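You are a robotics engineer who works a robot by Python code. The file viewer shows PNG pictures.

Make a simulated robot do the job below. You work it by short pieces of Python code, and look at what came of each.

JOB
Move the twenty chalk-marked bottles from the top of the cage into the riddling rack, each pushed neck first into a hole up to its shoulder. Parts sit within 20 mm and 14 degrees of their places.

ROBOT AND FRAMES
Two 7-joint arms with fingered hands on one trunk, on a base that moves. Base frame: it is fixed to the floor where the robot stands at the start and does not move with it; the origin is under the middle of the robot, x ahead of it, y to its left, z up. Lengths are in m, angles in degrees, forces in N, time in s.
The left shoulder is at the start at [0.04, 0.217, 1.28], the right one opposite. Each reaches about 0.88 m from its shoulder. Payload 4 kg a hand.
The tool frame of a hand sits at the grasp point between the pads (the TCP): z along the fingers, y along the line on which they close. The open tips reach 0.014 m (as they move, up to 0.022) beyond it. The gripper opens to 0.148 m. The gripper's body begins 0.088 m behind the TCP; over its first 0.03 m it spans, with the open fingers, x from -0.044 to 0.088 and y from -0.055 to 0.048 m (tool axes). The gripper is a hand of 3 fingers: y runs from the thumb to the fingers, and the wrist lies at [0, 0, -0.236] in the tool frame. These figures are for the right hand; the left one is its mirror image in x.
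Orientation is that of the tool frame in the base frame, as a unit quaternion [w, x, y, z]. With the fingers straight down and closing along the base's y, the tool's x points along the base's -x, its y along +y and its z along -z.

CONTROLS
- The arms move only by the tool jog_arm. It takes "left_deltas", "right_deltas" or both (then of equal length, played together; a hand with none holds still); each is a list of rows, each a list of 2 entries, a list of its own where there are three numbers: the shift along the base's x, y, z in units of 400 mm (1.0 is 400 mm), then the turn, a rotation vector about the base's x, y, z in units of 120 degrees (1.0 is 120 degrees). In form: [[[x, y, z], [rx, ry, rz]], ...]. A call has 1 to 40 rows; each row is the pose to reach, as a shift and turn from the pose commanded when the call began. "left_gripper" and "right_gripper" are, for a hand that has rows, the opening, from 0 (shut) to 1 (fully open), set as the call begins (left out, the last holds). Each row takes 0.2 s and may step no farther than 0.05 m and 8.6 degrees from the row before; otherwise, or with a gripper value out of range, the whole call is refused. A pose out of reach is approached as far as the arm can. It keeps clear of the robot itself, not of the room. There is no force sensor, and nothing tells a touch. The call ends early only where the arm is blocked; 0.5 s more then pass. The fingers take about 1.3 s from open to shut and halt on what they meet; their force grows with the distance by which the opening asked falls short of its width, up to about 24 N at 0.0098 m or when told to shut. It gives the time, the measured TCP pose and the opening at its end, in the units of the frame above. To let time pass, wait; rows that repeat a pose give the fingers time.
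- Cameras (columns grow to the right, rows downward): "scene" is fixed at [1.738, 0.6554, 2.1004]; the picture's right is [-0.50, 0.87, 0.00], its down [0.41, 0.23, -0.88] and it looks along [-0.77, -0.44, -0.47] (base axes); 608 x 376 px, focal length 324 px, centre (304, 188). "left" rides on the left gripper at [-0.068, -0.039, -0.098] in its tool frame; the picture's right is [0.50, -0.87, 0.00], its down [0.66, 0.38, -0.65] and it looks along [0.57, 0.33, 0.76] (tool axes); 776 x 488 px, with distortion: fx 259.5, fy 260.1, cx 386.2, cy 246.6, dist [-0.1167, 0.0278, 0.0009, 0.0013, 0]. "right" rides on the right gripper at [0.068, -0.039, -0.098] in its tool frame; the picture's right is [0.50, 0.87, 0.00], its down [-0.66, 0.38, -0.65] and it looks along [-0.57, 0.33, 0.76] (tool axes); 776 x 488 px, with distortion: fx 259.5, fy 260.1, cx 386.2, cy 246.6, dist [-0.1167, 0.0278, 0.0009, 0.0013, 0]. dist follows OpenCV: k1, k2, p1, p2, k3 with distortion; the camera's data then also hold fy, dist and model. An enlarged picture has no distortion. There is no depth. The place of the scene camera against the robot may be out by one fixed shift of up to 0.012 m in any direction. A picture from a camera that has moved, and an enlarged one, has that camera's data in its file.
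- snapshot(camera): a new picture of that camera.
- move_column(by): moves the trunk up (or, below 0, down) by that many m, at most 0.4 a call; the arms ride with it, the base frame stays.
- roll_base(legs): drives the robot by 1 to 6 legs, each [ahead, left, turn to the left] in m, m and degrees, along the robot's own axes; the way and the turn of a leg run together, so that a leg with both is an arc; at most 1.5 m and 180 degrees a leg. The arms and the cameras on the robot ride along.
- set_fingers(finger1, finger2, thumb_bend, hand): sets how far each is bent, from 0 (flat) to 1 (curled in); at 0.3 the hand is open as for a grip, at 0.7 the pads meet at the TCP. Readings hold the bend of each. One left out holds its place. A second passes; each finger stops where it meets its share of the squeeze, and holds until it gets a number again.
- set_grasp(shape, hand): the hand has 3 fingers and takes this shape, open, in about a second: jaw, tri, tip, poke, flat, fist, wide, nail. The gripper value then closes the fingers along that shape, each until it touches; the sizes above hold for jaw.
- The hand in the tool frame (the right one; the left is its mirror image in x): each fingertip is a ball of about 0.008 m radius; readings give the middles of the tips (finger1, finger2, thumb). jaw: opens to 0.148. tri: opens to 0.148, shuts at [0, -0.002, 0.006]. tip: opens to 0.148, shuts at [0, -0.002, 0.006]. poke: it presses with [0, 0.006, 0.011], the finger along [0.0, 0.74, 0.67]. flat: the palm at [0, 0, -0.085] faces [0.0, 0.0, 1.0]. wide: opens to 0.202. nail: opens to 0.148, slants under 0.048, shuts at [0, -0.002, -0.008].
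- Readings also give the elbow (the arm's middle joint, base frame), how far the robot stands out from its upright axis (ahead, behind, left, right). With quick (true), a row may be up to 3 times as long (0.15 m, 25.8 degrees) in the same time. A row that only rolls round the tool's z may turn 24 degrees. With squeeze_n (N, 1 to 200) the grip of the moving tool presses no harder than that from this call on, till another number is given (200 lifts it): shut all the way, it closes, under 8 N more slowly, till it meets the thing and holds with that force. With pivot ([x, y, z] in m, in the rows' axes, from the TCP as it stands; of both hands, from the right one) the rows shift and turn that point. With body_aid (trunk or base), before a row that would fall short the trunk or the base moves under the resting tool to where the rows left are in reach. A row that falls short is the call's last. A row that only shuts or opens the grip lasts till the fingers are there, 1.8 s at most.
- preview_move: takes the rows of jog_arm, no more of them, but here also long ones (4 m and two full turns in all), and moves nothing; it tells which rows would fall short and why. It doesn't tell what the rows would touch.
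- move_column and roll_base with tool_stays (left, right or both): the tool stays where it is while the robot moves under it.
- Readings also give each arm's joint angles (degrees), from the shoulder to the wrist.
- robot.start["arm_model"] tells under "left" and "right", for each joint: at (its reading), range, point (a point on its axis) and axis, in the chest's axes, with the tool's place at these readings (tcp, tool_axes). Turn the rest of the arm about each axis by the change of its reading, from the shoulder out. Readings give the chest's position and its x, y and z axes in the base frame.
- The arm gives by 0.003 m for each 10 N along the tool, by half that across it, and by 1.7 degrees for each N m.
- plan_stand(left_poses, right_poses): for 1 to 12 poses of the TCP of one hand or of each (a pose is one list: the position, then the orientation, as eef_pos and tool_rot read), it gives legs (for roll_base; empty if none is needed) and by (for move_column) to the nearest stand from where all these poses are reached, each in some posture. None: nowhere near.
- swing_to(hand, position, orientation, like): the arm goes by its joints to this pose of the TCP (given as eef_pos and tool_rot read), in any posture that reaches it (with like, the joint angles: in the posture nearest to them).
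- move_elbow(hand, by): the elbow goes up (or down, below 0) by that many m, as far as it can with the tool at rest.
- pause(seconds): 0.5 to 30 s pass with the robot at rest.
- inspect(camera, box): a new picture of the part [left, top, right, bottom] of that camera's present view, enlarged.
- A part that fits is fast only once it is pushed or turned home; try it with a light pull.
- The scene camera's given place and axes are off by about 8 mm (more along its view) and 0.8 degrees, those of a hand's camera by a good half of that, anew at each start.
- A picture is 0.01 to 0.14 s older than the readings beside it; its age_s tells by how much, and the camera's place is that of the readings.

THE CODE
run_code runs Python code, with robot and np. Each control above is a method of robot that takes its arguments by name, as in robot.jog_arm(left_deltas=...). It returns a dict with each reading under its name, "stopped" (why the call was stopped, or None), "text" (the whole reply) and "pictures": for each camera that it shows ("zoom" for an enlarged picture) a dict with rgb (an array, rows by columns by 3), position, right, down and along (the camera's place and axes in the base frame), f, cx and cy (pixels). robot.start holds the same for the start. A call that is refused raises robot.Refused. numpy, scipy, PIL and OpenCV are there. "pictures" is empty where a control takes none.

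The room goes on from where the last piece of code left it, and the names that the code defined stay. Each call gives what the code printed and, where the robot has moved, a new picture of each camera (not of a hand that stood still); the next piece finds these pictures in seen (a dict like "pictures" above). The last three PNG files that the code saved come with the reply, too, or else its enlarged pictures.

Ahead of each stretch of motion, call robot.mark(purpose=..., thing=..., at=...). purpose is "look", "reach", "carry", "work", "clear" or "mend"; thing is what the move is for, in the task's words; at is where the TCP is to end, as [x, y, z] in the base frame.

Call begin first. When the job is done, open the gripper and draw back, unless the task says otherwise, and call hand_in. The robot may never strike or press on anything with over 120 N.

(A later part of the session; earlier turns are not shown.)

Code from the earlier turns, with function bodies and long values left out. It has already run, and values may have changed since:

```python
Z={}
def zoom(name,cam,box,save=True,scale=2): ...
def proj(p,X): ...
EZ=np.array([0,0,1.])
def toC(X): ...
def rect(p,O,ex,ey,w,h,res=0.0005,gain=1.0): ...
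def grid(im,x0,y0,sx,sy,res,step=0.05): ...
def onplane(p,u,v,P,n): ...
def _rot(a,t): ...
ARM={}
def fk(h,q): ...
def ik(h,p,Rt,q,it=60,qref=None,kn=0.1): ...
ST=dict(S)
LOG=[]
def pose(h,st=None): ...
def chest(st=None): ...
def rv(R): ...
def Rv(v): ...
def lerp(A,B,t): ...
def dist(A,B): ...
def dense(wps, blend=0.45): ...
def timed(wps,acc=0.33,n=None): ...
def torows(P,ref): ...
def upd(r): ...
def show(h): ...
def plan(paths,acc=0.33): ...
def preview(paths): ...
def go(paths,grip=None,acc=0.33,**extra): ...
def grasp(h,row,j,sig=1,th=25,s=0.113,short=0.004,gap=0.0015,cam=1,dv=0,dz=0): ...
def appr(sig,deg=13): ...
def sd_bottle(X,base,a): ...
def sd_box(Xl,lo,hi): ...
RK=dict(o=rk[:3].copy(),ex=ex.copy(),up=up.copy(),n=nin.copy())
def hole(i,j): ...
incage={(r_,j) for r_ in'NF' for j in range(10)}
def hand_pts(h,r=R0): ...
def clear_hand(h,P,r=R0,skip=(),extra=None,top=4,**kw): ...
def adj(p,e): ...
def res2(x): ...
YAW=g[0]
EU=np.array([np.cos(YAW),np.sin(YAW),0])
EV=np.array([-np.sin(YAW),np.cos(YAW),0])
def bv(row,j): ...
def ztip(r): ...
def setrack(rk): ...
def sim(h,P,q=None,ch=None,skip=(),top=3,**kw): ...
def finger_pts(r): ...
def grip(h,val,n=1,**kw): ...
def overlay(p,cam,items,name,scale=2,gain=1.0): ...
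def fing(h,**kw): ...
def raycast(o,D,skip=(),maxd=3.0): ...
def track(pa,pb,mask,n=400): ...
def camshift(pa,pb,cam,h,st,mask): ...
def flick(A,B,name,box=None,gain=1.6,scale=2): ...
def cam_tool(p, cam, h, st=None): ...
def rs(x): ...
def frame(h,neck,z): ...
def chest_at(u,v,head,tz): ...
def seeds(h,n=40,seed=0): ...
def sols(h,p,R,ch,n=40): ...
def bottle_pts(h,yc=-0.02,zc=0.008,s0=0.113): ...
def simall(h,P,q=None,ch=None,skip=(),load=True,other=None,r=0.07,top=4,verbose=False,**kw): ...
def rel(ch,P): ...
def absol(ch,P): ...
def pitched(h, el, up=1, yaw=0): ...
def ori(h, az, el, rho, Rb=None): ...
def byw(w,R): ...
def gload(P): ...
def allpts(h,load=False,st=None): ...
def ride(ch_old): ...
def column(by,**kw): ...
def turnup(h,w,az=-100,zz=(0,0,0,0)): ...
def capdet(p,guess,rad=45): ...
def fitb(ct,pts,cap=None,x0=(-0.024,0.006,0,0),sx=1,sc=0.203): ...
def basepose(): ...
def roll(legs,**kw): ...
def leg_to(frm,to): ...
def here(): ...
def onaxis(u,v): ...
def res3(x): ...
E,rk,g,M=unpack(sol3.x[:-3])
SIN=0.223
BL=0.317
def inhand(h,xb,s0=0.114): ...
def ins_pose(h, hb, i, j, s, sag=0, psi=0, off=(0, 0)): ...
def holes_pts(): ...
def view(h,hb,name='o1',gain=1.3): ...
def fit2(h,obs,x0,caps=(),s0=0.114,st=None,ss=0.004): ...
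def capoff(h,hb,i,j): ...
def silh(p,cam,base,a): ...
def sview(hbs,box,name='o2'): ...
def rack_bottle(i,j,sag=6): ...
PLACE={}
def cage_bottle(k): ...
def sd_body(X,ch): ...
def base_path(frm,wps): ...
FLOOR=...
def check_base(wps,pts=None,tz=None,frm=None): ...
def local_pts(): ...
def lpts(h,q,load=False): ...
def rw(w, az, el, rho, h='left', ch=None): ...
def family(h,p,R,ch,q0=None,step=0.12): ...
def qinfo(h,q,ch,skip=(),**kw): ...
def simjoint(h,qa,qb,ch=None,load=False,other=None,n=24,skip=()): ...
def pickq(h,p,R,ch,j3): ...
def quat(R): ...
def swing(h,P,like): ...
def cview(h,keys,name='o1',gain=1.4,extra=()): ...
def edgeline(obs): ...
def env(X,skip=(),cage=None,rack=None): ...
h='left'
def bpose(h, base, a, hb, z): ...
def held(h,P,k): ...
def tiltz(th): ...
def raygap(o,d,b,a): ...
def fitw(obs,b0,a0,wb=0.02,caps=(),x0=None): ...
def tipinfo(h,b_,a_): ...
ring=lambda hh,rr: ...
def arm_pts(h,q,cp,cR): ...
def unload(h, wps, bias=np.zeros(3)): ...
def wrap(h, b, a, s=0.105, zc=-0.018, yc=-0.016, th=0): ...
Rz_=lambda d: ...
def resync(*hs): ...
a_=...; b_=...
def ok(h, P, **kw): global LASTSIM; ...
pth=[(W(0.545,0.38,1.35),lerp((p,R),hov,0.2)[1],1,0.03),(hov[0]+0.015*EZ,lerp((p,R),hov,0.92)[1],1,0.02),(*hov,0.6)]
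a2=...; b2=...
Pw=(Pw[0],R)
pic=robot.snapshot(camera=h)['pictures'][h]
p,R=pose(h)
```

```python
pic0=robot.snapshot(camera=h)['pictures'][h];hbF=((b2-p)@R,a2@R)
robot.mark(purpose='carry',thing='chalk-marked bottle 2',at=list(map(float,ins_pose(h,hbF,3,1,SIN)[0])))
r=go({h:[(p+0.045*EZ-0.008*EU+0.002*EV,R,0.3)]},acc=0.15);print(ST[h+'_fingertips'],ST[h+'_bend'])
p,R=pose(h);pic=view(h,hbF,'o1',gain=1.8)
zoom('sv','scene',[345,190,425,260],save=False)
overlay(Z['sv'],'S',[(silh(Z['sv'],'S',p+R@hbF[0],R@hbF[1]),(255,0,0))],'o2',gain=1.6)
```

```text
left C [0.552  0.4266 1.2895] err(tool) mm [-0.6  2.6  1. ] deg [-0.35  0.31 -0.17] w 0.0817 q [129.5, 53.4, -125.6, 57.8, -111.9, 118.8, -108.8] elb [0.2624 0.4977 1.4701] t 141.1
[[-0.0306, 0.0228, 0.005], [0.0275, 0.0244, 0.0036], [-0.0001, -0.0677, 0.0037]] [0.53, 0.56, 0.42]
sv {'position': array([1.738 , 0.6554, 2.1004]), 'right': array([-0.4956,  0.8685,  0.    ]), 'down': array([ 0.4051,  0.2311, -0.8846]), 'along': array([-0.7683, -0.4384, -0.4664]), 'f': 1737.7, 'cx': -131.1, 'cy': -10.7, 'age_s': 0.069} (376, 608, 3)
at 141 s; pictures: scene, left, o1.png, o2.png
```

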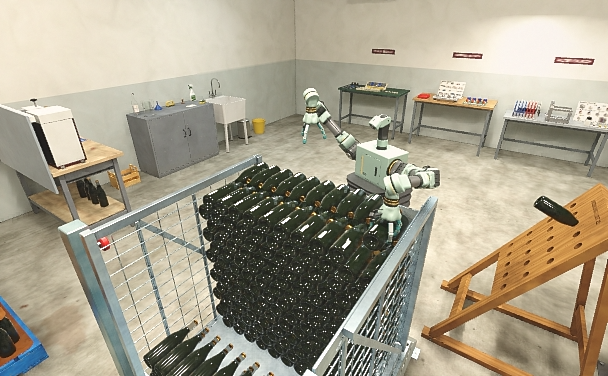

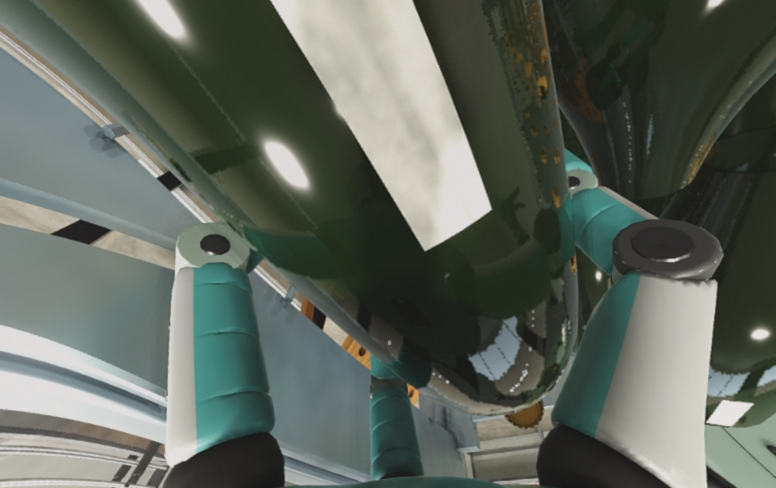

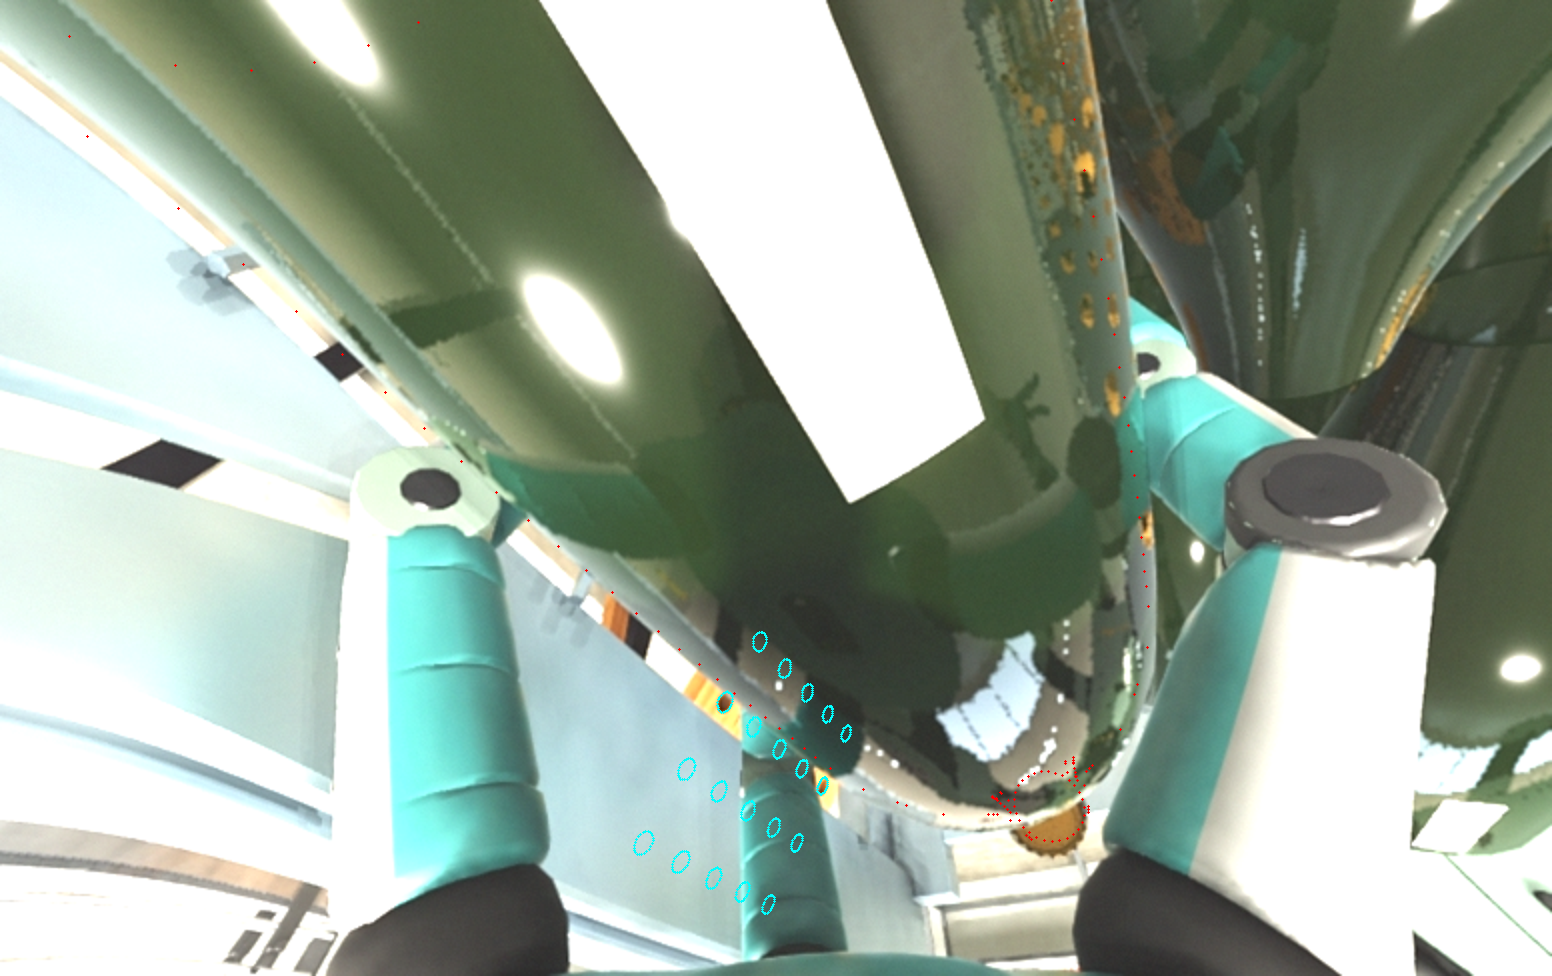

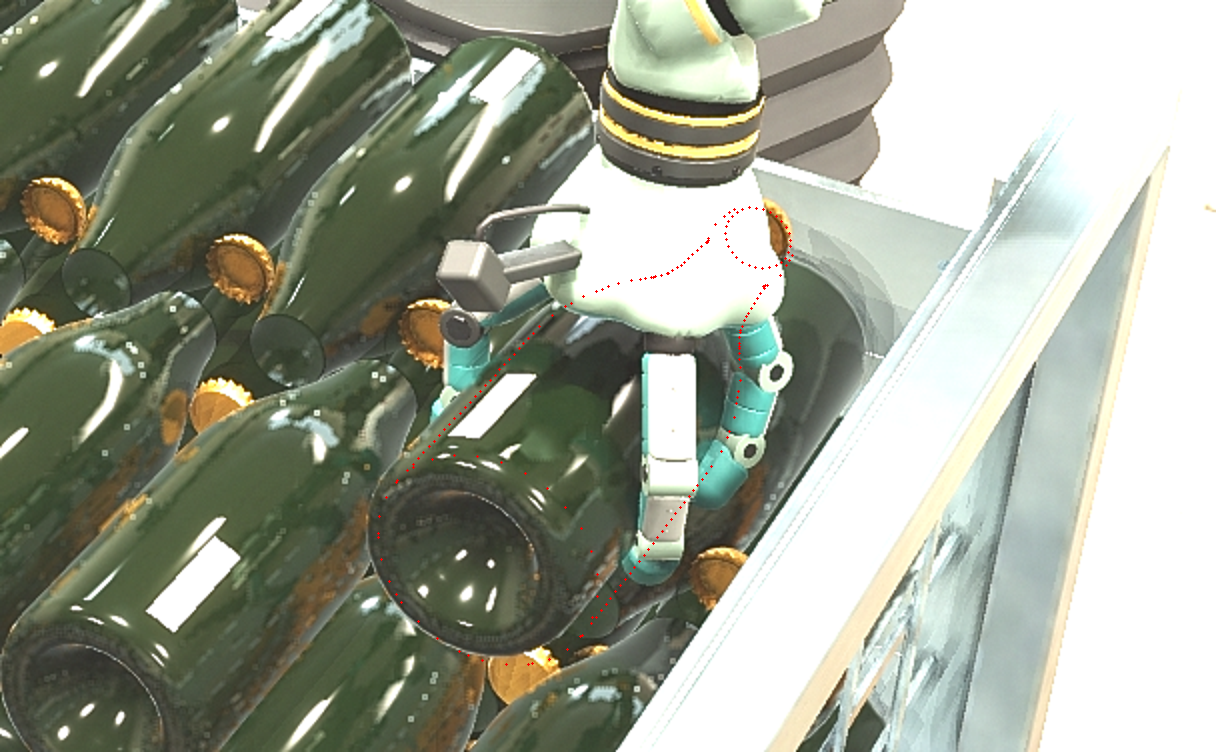

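```python
incage.discard(('F',9)) if isinstance(incage,set) else incage.remove(('F',9))
PLACE.pop(('F',9),None)
def bottle_pts(h,yc=-0.02,zc=-0.016,s0=0.108):
    sx=1 if h=='left' else -1
    return np.array([[sx*(s-s0),yc,zc,r] for s,r in((0.03,0.05),(0.08,0.044),(0.13,0.044),(0.17,0.042),(0.21,0.03),(0.25,0.02),(0.28,0.018),(0.305,0.018))])
def step(h,pl,Rl,q):
    # the arm's own following: least joint motion, and a slow push away from limits nearer than 25 degrees
    lim=ARM[h]['lim'];q,e=ik(h,pl,Rl,q);m=np.radians(25)
    g=np.maximum(0,lim[:,0]+m-q)-np.maximum(0,q-(lim[:,1]-m));g[3]=0
    if np.abs(g).max()>1e-3:
        t,Rm,P,Ax=fk(h,q);n=np.linalg.svd(np.concatenate([np.cross(Ax,t-P).T,0.3*Ax.T]))[2][-1]
        q,e=ik(h,pl,Rl,np.clip(q+np.clip(0.3*(n@g),-0.04,0.04)*n,lim[:,0],lim[:,1]))
    return q,e
def simall(h,P,q=None,ch=None,skip=(),load=True,other=None,r=0.07,top=4,verbose=False,quiet=False,**kw):
    global SIM
    ch=ch or chest();cp,cR=ch;q=np.radians(ST[h+'_joint angles']) if q is None else q;res={};emax=0;mm=(1e9,0);lim=ARM[h]['lim'];dq=0;Q=[];XS=[]
    H=hand_pts(h,r);Bp=bottle_pts(h)
    def put(n,d,k):
        m=d.min()
        if n not in res or m<res[n][0]: res[n]=(round(float(m),3),k,int(d.argmin()))
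    for k,(p,R) in enumerate(P):
        q2,e=step(h,cR.T@(p-cp),cR.T@R,q);emax=max(emax,e);dq=max(dq,np.degrees(np.abs(q2-q).max()));q=q2;Q.append(q)
        m=np.degrees(np.minimum(q-lim[:,0],lim[:,1]-q))
        if m.min()<mm[0]: mm=(round(float(m.min()),1),int(m.argmin())+1,k)
        if verbose: print(k,np.round(np.degrees(q)),round(e,4))
        A=arm_pts(h,q,cp,cR);G={'arm':A,'hand':np.column_stack([p+H[:,:3]@R.T,H[:,3]])}
        if load: G['bot']=np.column_stack([p+Bp[:,:3]@R.T,Bp[:,3]])
        XS.append(np.vstack(list(G.values())))
        oth=other[min(k,len(other)-1)] if isinstance(other,list) else other
        for gname,X in G.items():
            for n,d in env(X[:,:3],skip,**kw).items(): put(gname+'-'+n,d-X[:,3],k)
            if gname!='arm': put(gname+'-body',sd_body(X[:,:3],ch)-X[:,3],k)
            if oth is not None: put(gname+'-other',(np.linalg.norm(X[:,None,:3]-oth[None,:,:3],axis=2)-oth[None,:,3]).min(1)-X[:,3],k)
        if load: put('bot-arm',(np.linalg.norm(G['bot'][:,None,:3]-A[None,:,:3],axis=2)-A[None,:,3]).min(1)-Bp[:,3],k)
    out=dict(deg=np.round(np.degrees(q)).astype(int).tolist(),err=round(float(emax),4),margin=mm,dq=round(float(dq)),n=len(P),elb=np.round(toC(A[5,:3]),2).tolist(),clear=sorted(res.items(),key=lambda kv:kv[1][0])[:top])
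    SIM=dict(out,res=res,Q=Q,X=XS)
    if not quiet: print(out)
    return q
def ok(h,P,**kw):
    q=simall(h,P,**kw);assert SIM['err']<1e-3,'out of reach';return q
def fkw(h,q,ch=None):
    t,Rm,_,_=fk(h,q);return absol(ch or chest(),(t,Rm))
def jpath(h,qs,ch=None,n=4,sp=0.9):
    out=[]
    for qa,qb in zip(qs[:-1],qs[1:]):
        out+=[(*fkw(h,qa+(qb-qa)*t,ch),sp) for t in np.linspace(0,1,n+1)[1:]]
    return out
def gload(P):
    G=np.array([-R[2] for p,R in P]);return 'thumb %.2f fingers %.2f axial %.2f..%.2f'%(-G[:,1].min(),G[:,1].max(),G[:,0].min(),G[:,0].max())
qC=np.radians([124,59,-77,93,81,39,52])
up1=(p+0.085*EZ-0.06*EU-0.01*EV,R,0.6)
q1=simall(h,timed([(p,R,1),up1]),r=0.05)
pth=[up1]+jpath(h,[q1,qC],n=6)
P=timed([(p,R,1)]+pth,acc=0.25);q=simall(h,P,r=0.05,top=6,other=allpts('right'),verbose=True);print(gload(P))
for k,(p_,R_) in enumerate(P[::3]): print(np.round(toC(p_),2),np.round(-R_[2],2))
```

```text
{'deg': [143, 53, -127, 65, -119, 134, -112], 'err': 0.0001, 'margin': (19.4, 3, 4), 'dq': 3, 'n': 6, 'elb': [0.24, 0.51, 1.51], 'clear': [('bot-F8', (0.018, 0, 0)), ('hand-railL', (0.026, 0, 15)), ('arm-railL', (0.034, 0, 4)), ('bot-lowF', (0.038, 0, 0))]}
0 [ 130.   53. -125.   57. -112.  120. -110.] 0.0001
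1 [ 133.   53. -126.   59. -114.  123. -110.] 0.0
2 [ 137.   53. -127.   62. -115.  127. -110.] 0.0
3 [ 140.   53. -127.   64. -116.  131. -110.] 0.0
4 [ 141.   53. -125.   65. -114.  134. -108.] 0.0
5 [ 139.   54. -119.   65. -109.  133. -103.] 0.0
6 [ 137.   54. -113.   67. -104.  131.  -96.] 0.0001
7 [ 134.   55. -107.   68.  -98.  129.  -88.] 0.0001
8 [ 131.   55. -102.   68.  -92.  126.  -81.] 0.0001
9 [129.  55. -97.  69. -86. 124. -74.] 0.0001
10 [126.  56. -93.  70. -80. 120. -66.] 0.0001
11 [124.  56. -89.  71. -73. 116. -59.] 0.0
12 [123.  56. -86.  72. -67. 112. -51.] 0.0
13 [121.  55. -83.  73. -60. 108. -45.] 0.0
14 [120.  55. -81.  73. -54. 104. -38.] 0.0
15 [119.  55. -79.  74. -48. 100. -31.] 0.0
16 [118.  55. -77.  76. -41.  95. -25.] 0.0
17 [117.  55. -75.  77. -35.  90. -19.] 0.0
18 [117.  55. -74.  77. -29.  87. -13.] 0.0
19 [116.  55. -73.  78. -23.  83.  -8.] 0.0
20 [116.  55. -72.  78. -18.  80.  -3.] 0.0
21 [116.  55. -71.  80. -12.  76.   2.] 0.0
22 [115.  55. -71.  81.  -5.  71.   6.] 0.0
23 [115.  55. -70.  82.   0.  67.  11.] 0.0
24 [115.  55. -70.  83.   6.  64.  15.] 0.0
25 [115.  55. -69.  84.  11.  62.  19.] 0.0
26 [115.  56. -69.  84.  17.  59.  23.] 0.0
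27 [115.  56. -68.  85.  23.  56.  26.] 0.0
28 [115.  56. -68.  86.  29.  52.  30.] 0.0
29 [115.  56. -67.  87.  35.  49.  33.] 0.0
30 [115.  56. -66.  88.  40.  46.  36.] 0.0
31 [115.  56. -66.  89.  46.  44.  39.] 0.0
32 [114.  56. -66.  90.  51.  42.  42.] 0.0
33 [114.  56. -65.  91.  56.  40.  45.] 0.0
34 [114.  57. -65.  91.  62.  38.  48.] 0.0
35 [115.  57. -64.  92.  68.  36.  51.] 0.0
36 [115.  57. -64.  93.  73.  34.  53.] 0.0
37 [115.  57. -64.  93.  77.  32.  54.] 0.0
38 [115.  57. -64.  93.  78.  32.  54.] 0.0001
{'deg': [115, 57, -64, 93, 78, 32, 54], 'err': 0.0001, 'margin': (20.0, 3, 3), 'dq': 8, 'n': 39, 'elb': [0.27, 0.51, 1.44], 'clear': [('arm-railL', (0.002, 36, 4)), ('bot-F8', (0.018, 0, 0)), ('hand-railL', (0.026, 0, 15)), ('bot-lowF', (0.038, 0, 0)), ('hand-F8', (0.039, 0, 21)), ('bot-lowN', (0.046, 0, 7))]}
thumb 0.42 fingers 0.71 axial -0.92..0.06
[0.55 0.43 1.3 ] [ 0.06 -0.01  1.  ]
[0.5  0.41 1.36] [0.06 0.01 1.  ]
[0.47 0.32 1.39] [-0.03  0.32  0.95]
[0.43 0.24 1.44] [-0.22  0.58  0.78]
[0.39 0.19 1.49] [-0.47  0.7   0.53]
[0.35 0.16 1.56] [-0.71  0.66  0.25]
[0.32 0.15 1.63] [-0.87  0.49 -0.03]
[0.3  0.16 1.69] [-0.92  0.25 -0.29]
[0.3  0.18 1.75] [-0.86  0.   -0.51]
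[0.3  0.21 1.79] [-0.71 -0.22 -0.67]
[0.31 0.23 1.82] [-0.48 -0.36 -0.8 ]
[0.32 0.24 1.84] [-0.23 -0.42 -0.88]
[0.34 0.25 1.86] [ 0.   -0.4  -0.92]
at 141 s; pictures: none, as the robot has not moved
```

```python
for qc in([134,56,-80,88,81,40,50],[136,50,-85,88,85,42,45],[138,48,-90,85,88,42,45]):
    qC=np.radians(qc);pth=[up1]+jpath(h,[q1,qC],n=6)
    P=timed([(p,R,1)]+pth,acc=0.25);q=simall(h,P[5:],q=q1,r=0.05,top=4,other=allpts('right'));print(gload(P))
    t_,Rm,_,_=fk(h,q);print('  wrist',np.round(t_-0.236*Rm[:,2],2),'z',np.round(Rm[:,2],2),'x',np.round(Rm[:,0],2))
```

```text
{'deg': [117, 52, -52, 88, 71, 24, 57], 'err': 0.0001, 'margin': (28.2, 3, 0), 'dq': 9, 'n': 34, 'elb': [0.28, 0.49, 1.46], 'clear': [('arm-railL', (0.025, 13, 4)), ('bot-F8', (0.076, 0, 0)), ('bot-N8', (0.08, 1, 3)), ('hand-N8', (0.095, 2, 0))]}
thumb 0.37 fingers 0.74 axial -0.90..0.06
  wrist [0.34 0.38 0.37] z [-0.05 -0.36  0.93] x [0.99 0.08 0.08]
{'deg': [115, 44, -48, 88, 71, 18, 55], 'err': 0.0001, 'margin': (28.7, 3, 0), 'dq': 9, 'n': 33, 'elb': [0.3, 0.44, 1.47], 'clear': [('arm-railL', (0.035, 8, 4)), ('bot-F8', (0.076, 0, 0)), ('bot-N8', (0.081, 1, 3)), ('hand-N8', (0.095, 2, 0))]}
thumb 0.42 fingers 0.73 axial -0.91..0.06
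  wrist [0.36 0.33 0.38] z [-0.04 -0.41  0.91] x [1.   0.05 0.06]
{'deg': [113, 40, -45, 85, 68, 13, 58], 'err': 0.0001, 'margin': (28.0, 3, 0), 'dq': 8, 'n': 34, 'elb': [0.31, 0.42, 1.46], 'clear': [('arm-railL', (0.037, 8, 4)), ('bot-F8', (0.076, 0, 0)), ('bot-N8', (0.081, 1, 3)), ('hand-N8', (0.096, 2, 0))]}
thumb 0.43 fingers 0.72 axial -0.91..0.06
  wrist [0.37 0.33 0.38] z [ 0.03 -0.41  0.91] x [ 1.    0.07 -0.  ]
at 141 s; pictures: none, as the robot has not moved
```

```python
qC=np.radians([133,49,-85,91,85,45,45]);pth=[up1]+jpath(h,[q1,qC],n=6)
P=timed([(p,R,1)]+pth,acc=0.25);q=ok(h,P,r=0.05,top=5,other=allpts('right'));print(gload(P))
assert SIM['res']['arm-railL'][0]>0.025
r=go({h:pth},acc=0.25);print(ST[h+'_fingertips'],ST[h+'_bend']);print(r['text'][:0])
pic=view(h,hbF,'o1',gain=1.3)
```

```text
{'deg': [116, 45, -57, 91, 78, 27, 49], 'err': 0.0001, 'margin': (20.0, 3, 3), 'dq': 8, 'n': 38, 'elb': [0.3, 0.45, 1.47], 'clear': [('bot-F8', (0.018, 0, 0)), ('hand-railL', (0.026, 0, 15)), ('arm-railL', (0.034, 0, 4)), ('bot-lowF', (0.038, 0, 0)), ('hand-F8', (0.039, 0, 21))]}
thumb 0.45 fingers 0.70 axial -0.93..0.06
left C [0.2832 0.1822 1.8966] err(tool) mm [-1.2 -0.2 -0.3] deg [ 0.2  -0.49 -0.02] w 0.0825 q [121.7, 47.4, -66.4, 91.0, 79.1, 33.7, 49.0] elb [0.2767 0.4602 1.4841] t 149.5
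[[-0.0359, 0.0201, 0.0039], [0.0232, 0.0232, 0.0032], [0.0003, -0.0704, 0.0045]] [0.53, 0.58, 0.42]
at 150 s; pictures: scene, left, o1.png
```

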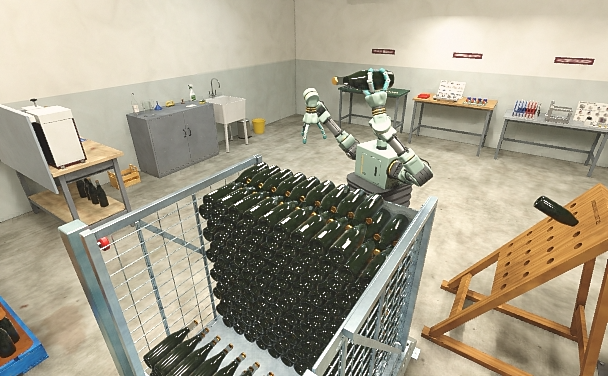

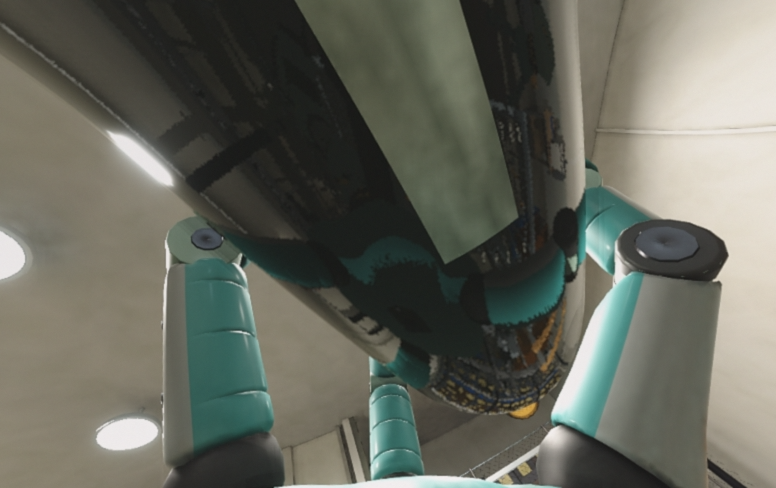

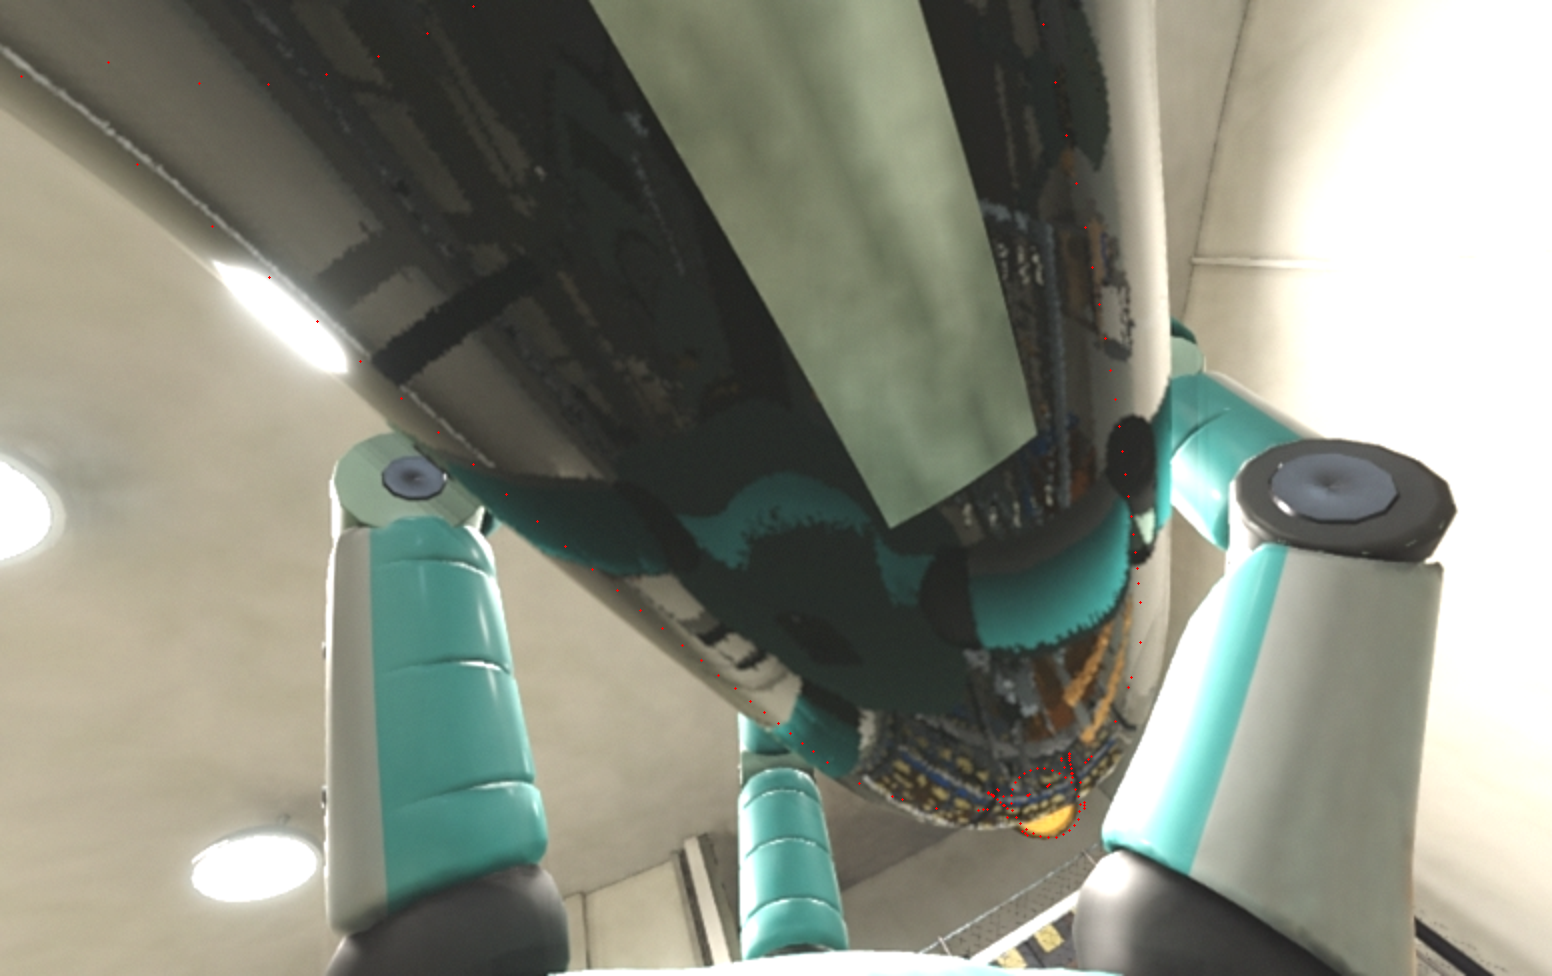

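```python
def local_pts(loads=()):
    ch=chest();X=np.vstack([allpts(h_,h_ in loads) for h_ in('left','right')]);return np.column_stack([(X[:,:3]-ch[0])@ch[1],X[:,3]])
LP=local_pts(('left',))
for wps in([(-0.5,0.37,90)],[(-0.44,0.14,40),(-0.5,0.37,90)],[(-0.5,0.2,90),(-0.5,0.37,90)]):
    print(wps,np.round(check_base(wps,LP),2).tolist())
ch=chest_at(-0.5,0.37,90,-0.27);q0=np.radians(ST['left_joint angles'])
p,R=pose(h)
b_,a_=fitw([(pic,'L',np.array([(0,105),(150,215),(290,345),(560,567),(700,680),(900,805),(1155,0),(1168,200),(1170,560),(1160,660),(1120,775),(980,828)])/2)],p+R@hbF[0],R@hbF[1],caps=[(pic,'L',(1046/2,806/2))],wb=0.004)
hbF=((b_-p)@R,a_@R);print(hbF[0]+0.11*hbF[1],hbF[1])
P0=fkw(h,q0,ch);pre=ins_pose(h,hbF,3,1,BL+0.035,sag=2);far=ins_pose(h,hbF,3,1,BL+0.10,sag=2)
P=timed([(*P0,1),(*far,0.9,0.05),(*pre,0.4),(*ins_pose(h,hbF,3,1,SIN,sag=4),0.3)],acc=0.25)
q=simall(h,P,q=q0,ch=ch,r=0.05,top=6);print(gload(P))
```

```text
base path [('outL', (-0.076, 4)), ('footR', (-0.073, 6)), ('bar', (0.025, 9)), ('footL', (0.045, 11)), ('railL', (0.049, 0))]
[(-0.5, 0.37, 90)] [[-0.19, 0.47, 112.34]]
base path [('bar', (0.044, 23)), ('footL', (0.045, 23)), ('outL', (0.045, 1)), ('footR', (0.049, 23)), ('railL', (0.049, 0))]
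[(-0.44, 0.14, 40), (-0.5, 0.37, 90)] [[-0.31, 0.06, 62.34], [0.19, 0.16, 50.0]]
base path [('outL', (-0.005, 3)), ('footR', (0.032, 5)), ('bar', (0.044, 23)), ('footL', (0.045, 23)), ('railL', (0.056, 0))]
[(-0.5, 0.2, 90), (-0.5, 0.37, 90)] [[-0.31, 0.31, 112.34], [0.17, 0.0, 0.0]]
base [0.179  0.2207 1.8624] s=.11 [0.2791 0.1755 1.8684] axis [ 0.91  -0.411  0.054] res [-0.1 -0.   0.7  0.1  0.3 -2.   0.4  0.6 -0.3 -1.5  0.5 -0.8 -0.2  0.2  0.5  0.2]
[-0.002  -0.0193 -0.0219] [0.9998 0.0167 0.0117]
{'deg': [75, 15, -78, 53, 66, 84, 28], 'err': 0.0001, 'margin': (28.4, 4, 8), 'dq': 11, 'n': 25, 'elb': [-0.79, 0.76, 0.93], 'clear': [('bot-board', (-0.042, 21, 6)), ('hand-r32', (0.015, 17, 25)), ('hand-board', (0.031, 24, 5)), ('bot-r32', (0.033, 24, 0)), ('arm-board', (0.035, 24, 9)), ('bot-arm', (0.115, 24, 2))]}
thumb 0.43 fingers 0.01 axial -0.04..0.48
at 150 s; pictures: none, as the robot has not moved
```

```python
r=roll(check_base([(-0.44,0.14,40),(-0.5,0.37,90)],LP))
if not r.get('stopped'):
    r=column(1.01-chest()[0][2]);show(h)
    print(here(),ST[h+'_fingertips'])
pic=view(h,hbF,'o1',gain=1.3)
```

```text
base path [('bar', (0.044, 23)), ('footL', (0.045, 23)), ('outL', (0.045, 1)), ('footR', (0.049, 23)), ('railL', (0.049, 0))]
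base (array([-0.5054,  0.3758]), np.float64(90.06404061596047)) [-0.4808, 0.4052, 86.3] out [0.472, 0.276, 0.547, 0.484] t 155.8
trunk [-0.181, 0.324] t 160.3
left C [-0.717   0.7441  1.5748] err(tool) mm [-1.8  0.4 -2.7] deg [ 0.31 -0.21 -0.21] w 0.0824 q [121.5, 47.6, -66.3, 91.5, 80.1, 33.3, 48.3] elb [-0.9728  0.635   1.1682] t 160.3
(np.float64(-0.504579751040438), np.float64(0.3745459807201079), np.float64(90.0640540687404)) [[-0.0342, 0.0206, 0.0041], [0.0237, 0.022, 0.0034], [0.0003, -0.0704, 0.0045]]
at 160 s; pictures: scene, right, left, o1.png
```

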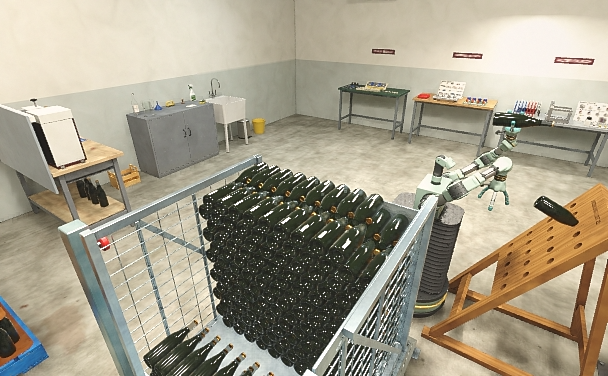

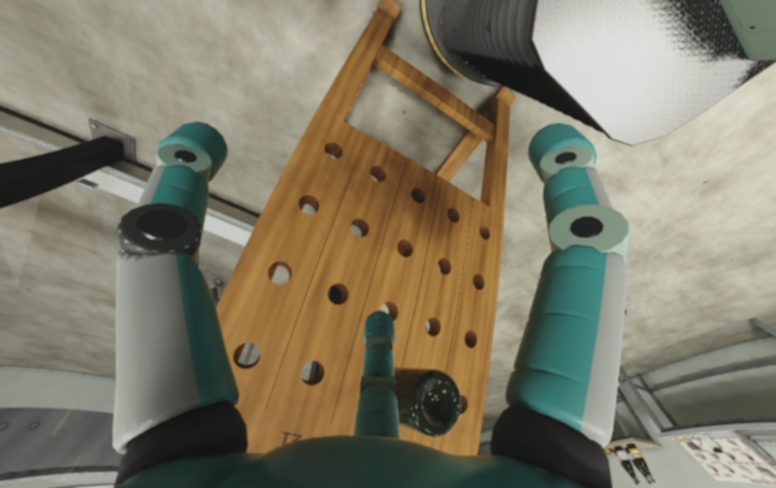

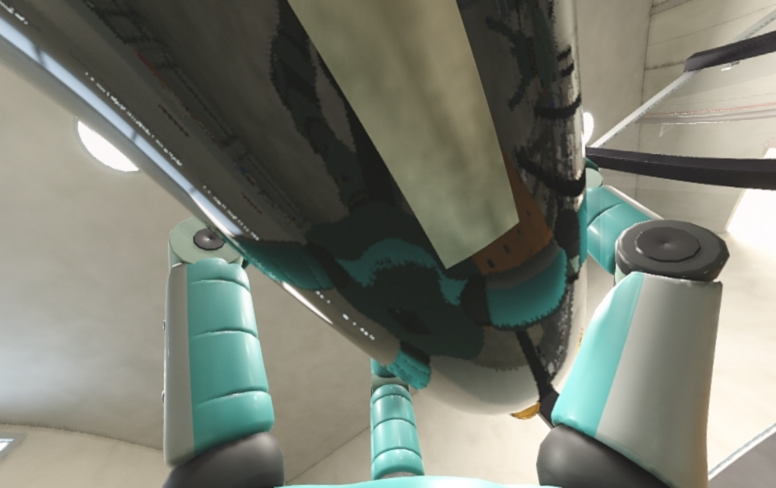

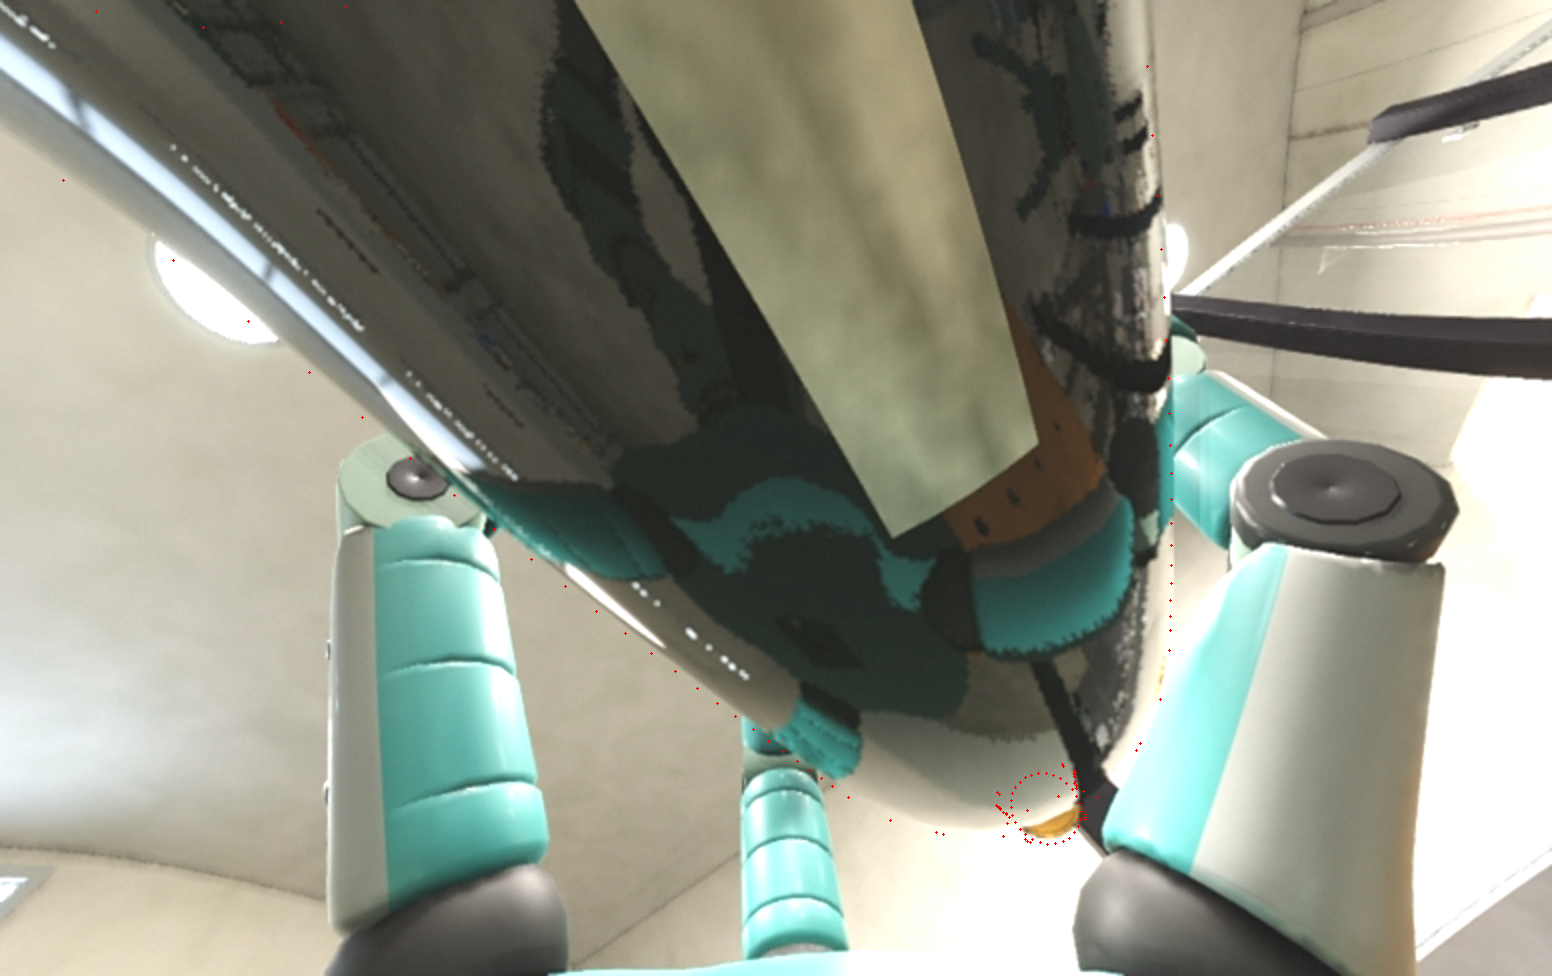

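```python
pre=ins_pose(h,hbF,3,1,BL+0.035,sag=2);far=ins_pose(h,hbF,3,1,BL+0.10,sag=2)
pth=[(*far,0.9,0.05),(*pre,0.4)]
q=ok(h,timed([(*pose(h),1)]+pth,acc=0.25),r=0.05,top=5,other=allpts('right'))
r=go({h:pth},acc=0.25);print(ST[h+'_fingertips']);capoff(h,hbF,3,1)
def boxat(cam,X,w,hh):
    pc=robot.snapshot(camera=cam)['pictures'][cam];c=adj(pc,E[cam[0].upper()]);u,v=proj(c,X)[0]
    H_,W_=pc['rgb'].shape[:2];u=min(max(u,w/2),W_-w/2);v=min(max(v,hh/2),H_-hh/2);return [int(u-w/2),int(v-hh/2),int(u+w/2),int(v+hh/2)]
p,R=pose(h);capX=p+R@(hbF[0]+hbF[1]*BL)
zoom('Lc','left',boxat('left',capX,160,110),save=False);zoom('sv','scene',boxat('scene',capX-0.06*RK['n'],70,44),save=False)
overlay(Z['Lc'],'L',[(silh(Z['Lc'],'L',p+R@hbF[0],R@hbF[1]),(255,0,0)),(holes_pts(),(0,255,255))],'o1',scale=1,gain=1.2)
overlay(Z['sv'],'S',[(silh(Z['sv'],'S',p+R@hbF[0],R@hbF[1]),(255,0,0)),(holes_pts(),(0,255,255))],'o2',scale=2)
```

```text
{'deg': [73, 29, -70, 97, 82, 78, -4], 'err': 0.0001, 'margin': (28.0, 4, 8), 'dq': 11, 'n': 16, 'elb': [-0.88, 0.73, 0.92], 'clear': [('hand-r32', (0.023, 15, 25)), ('bot-board', (0.025, 15, 7)), ('bot-r32', (0.038, 15, 2)), ('bot-arm', (0.115, 15, 2)), ('arm-r32', (0.144, 15, 9))]}
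left C [-0.6429  0.9937  1.1817] err(tool) mm [ 1.1 -0.5 -5.2] deg [ 0.48 -0.18 -0.25] w 0.0824 q [72.4, 29.6, -69.9, 98.7, 81.9, 78.7, -5.0] elb [-0.8773  0.7316  0.9251] t 164.2
[[-0.0323, 0.0204, 0.0046], [0.0263, 0.0212, 0.0035], [0.0003, -0.0704, 0.0045]]
cap vs hole mm (right, up, in) [  2.2  -3.7 -33.5] axis deg [0. 2.]
Lc {'position': array([-0.5447,  0.9252,  1.1294]), 'right': array([ 0.9012,  0.3639, -0.2352]), 'down': array([-0.3493,  0.2889, -0.8914]), 'along': array([-0.2565,  0.8855,  0.3874]), 'f': 940.2, 'cx': -167.7, 'cy': -378.7, 'age_s': 0.044} (487, 776, 3)
sv {'position': array([1.738 , 0.6554, 2.1004]), 'right': array([-0.4956,  0.8685,  0.    ]), 'down': array([ 0.4051,  0.2311, -0.8846]), 'along': array([-0.7683, -0.4384, -0.4664]), 'f': 2764.6, 'cx': -1875.1, 'cy': 51.3, 'age_s': 0.053} (376, 608, 3)
at 164 s; pictures: scene, left, o1.png, o2.png
```

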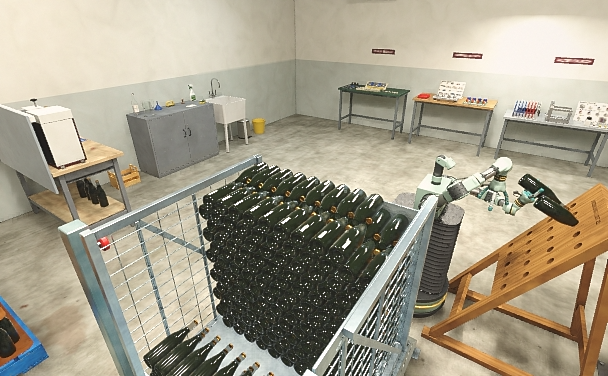

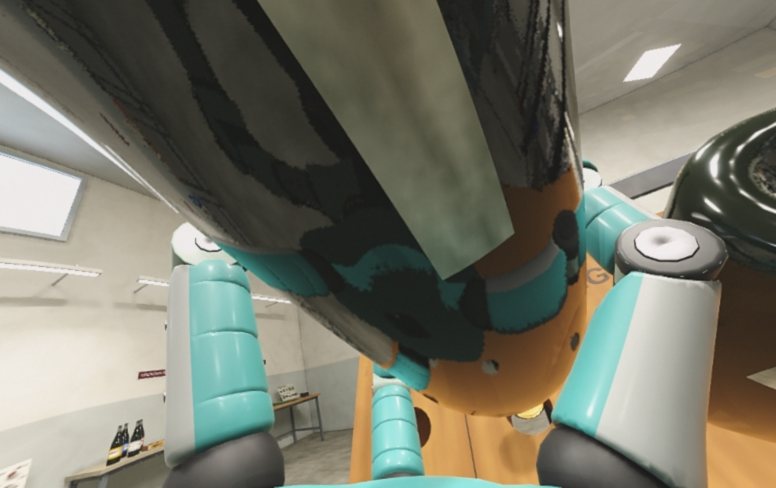

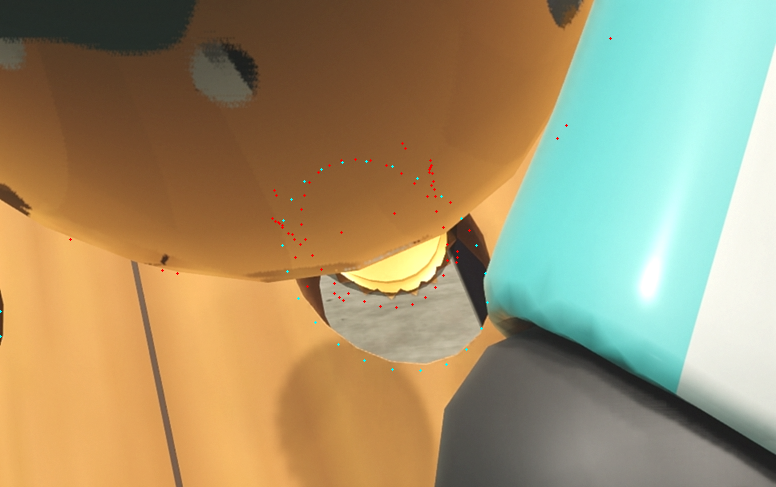

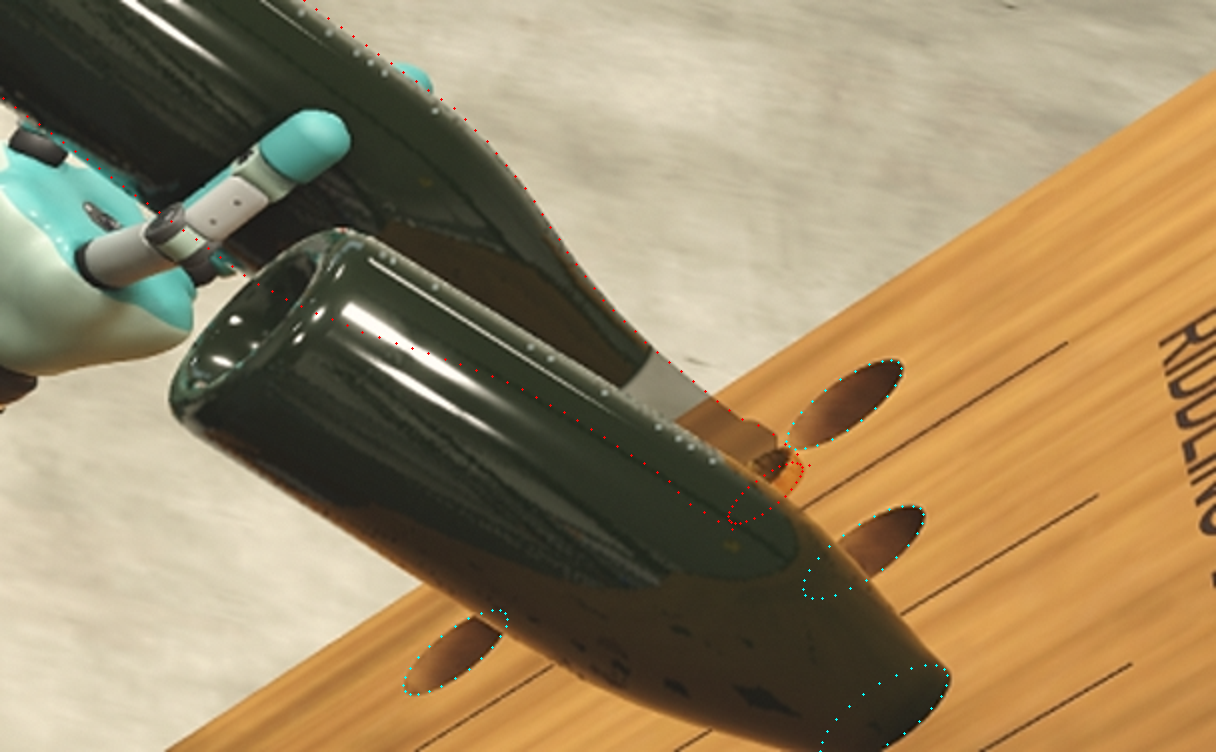

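```python
def push(h,hb,i,j,off=(0,0),deep=0.009,psi=0):
    return [(*ins_pose(h,hb,i,j,BL+0.014,sag=2,off=off,psi=psi),0.2,0.008),(*ins_pose(h,hb,i,j,BL-0.025,sag=2,off=off,psi=psi),0.22,0.01),(*ins_pose(h,hb,i,j,SIN+0.012,sag=3.5,off=off,psi=psi),0.3,0.005),(*ins_pose(h,hb,i,j,SIN-deep,sag=4,off=off,psi=psi),0.12)]
robot.mark(purpose='work',thing='chalk-marked bottle 2 (push into the hole)',at=list(map(float,ins_pose(h,hbF,3,1,SIN,sag=4)[0])))
r=go({h:push(h,hbF,3,1,off=(-0.0007,-0.0015),deep=0.011)},acc=0.15);print(ST[h+'_fingertips']);capoff(h,hbF,3,1)
p,R=pose(h)
zoom('sv','scene',boxat('scene',hole(3,1)-0.1*RK['n'],70,44),save=False)
overlay(Z['sv'],'S',[(silh(Z['sv'],'S',*rack_bottle(3,1,4)),(255,0,0)),(silh(Z['sv'],'S',*rack_bottle(3,2)),(0,255,0)),(holes_pts(),(0,255,255))],'o2',scale=2)
zoom('Rv','right',boxat('right',hole(3,1)-0.05*RK['n'],200,126),save=False)
overlay(Z['Rv'],'R',[(silh(Z['Rv'],'R',*rack_bottle(3,1,4)),(255,0,0))],'o1',scale=1)
```

```text
left C [-0.6421  1.108   1.1216] err(tool) mm [-7.5 -4.4 -1.8] deg [ 0.41  0.59 -1.59] w 0.0784 q [75.7, 15.8, -77.6, 55.7, 68.0, 82.7, 27.2] elb [-0.7954  0.7634  0.9257] t 167.9
[[-0.026, 0.0214, 0.0027], [0.0188, 0.0242, 0.0007], [-0.0004, -0.0662, 0.0041]]
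cap vs hole mm (right, up, in) [ 7.7  6.1 95.3] axis deg [1.3 3.2]
sv {'position': array([1.738 , 0.6554, 2.1004]), 'right': array([-0.4956,  0.8685,  0.    ]), 'down': array([ 0.4051,  0.2311, -0.8846]), 'along': array([-0.7683, -0.4384, -0.4664]), 'f': 2764.6, 'cx': -1875.1, 'cy': 59.8, 'age_s': 0.098} (376, 608, 3)
Rv {'position': array([-0.186 ,  0.7074,  1.2617]), 'right': array([-0.897 , -0.4421,  0.0018]), 'down': array([-0.3336,  0.6795,  0.6536]), 'along': array([-0.2902,  0.5856, -0.7569]), 'f': 855.4, 'cx': 219.5, 'cy': -309.3, 'age_s': 0.031} (487, 776, 3)
at 168 s; pictures: scene, left, o2.png, o1.png
```

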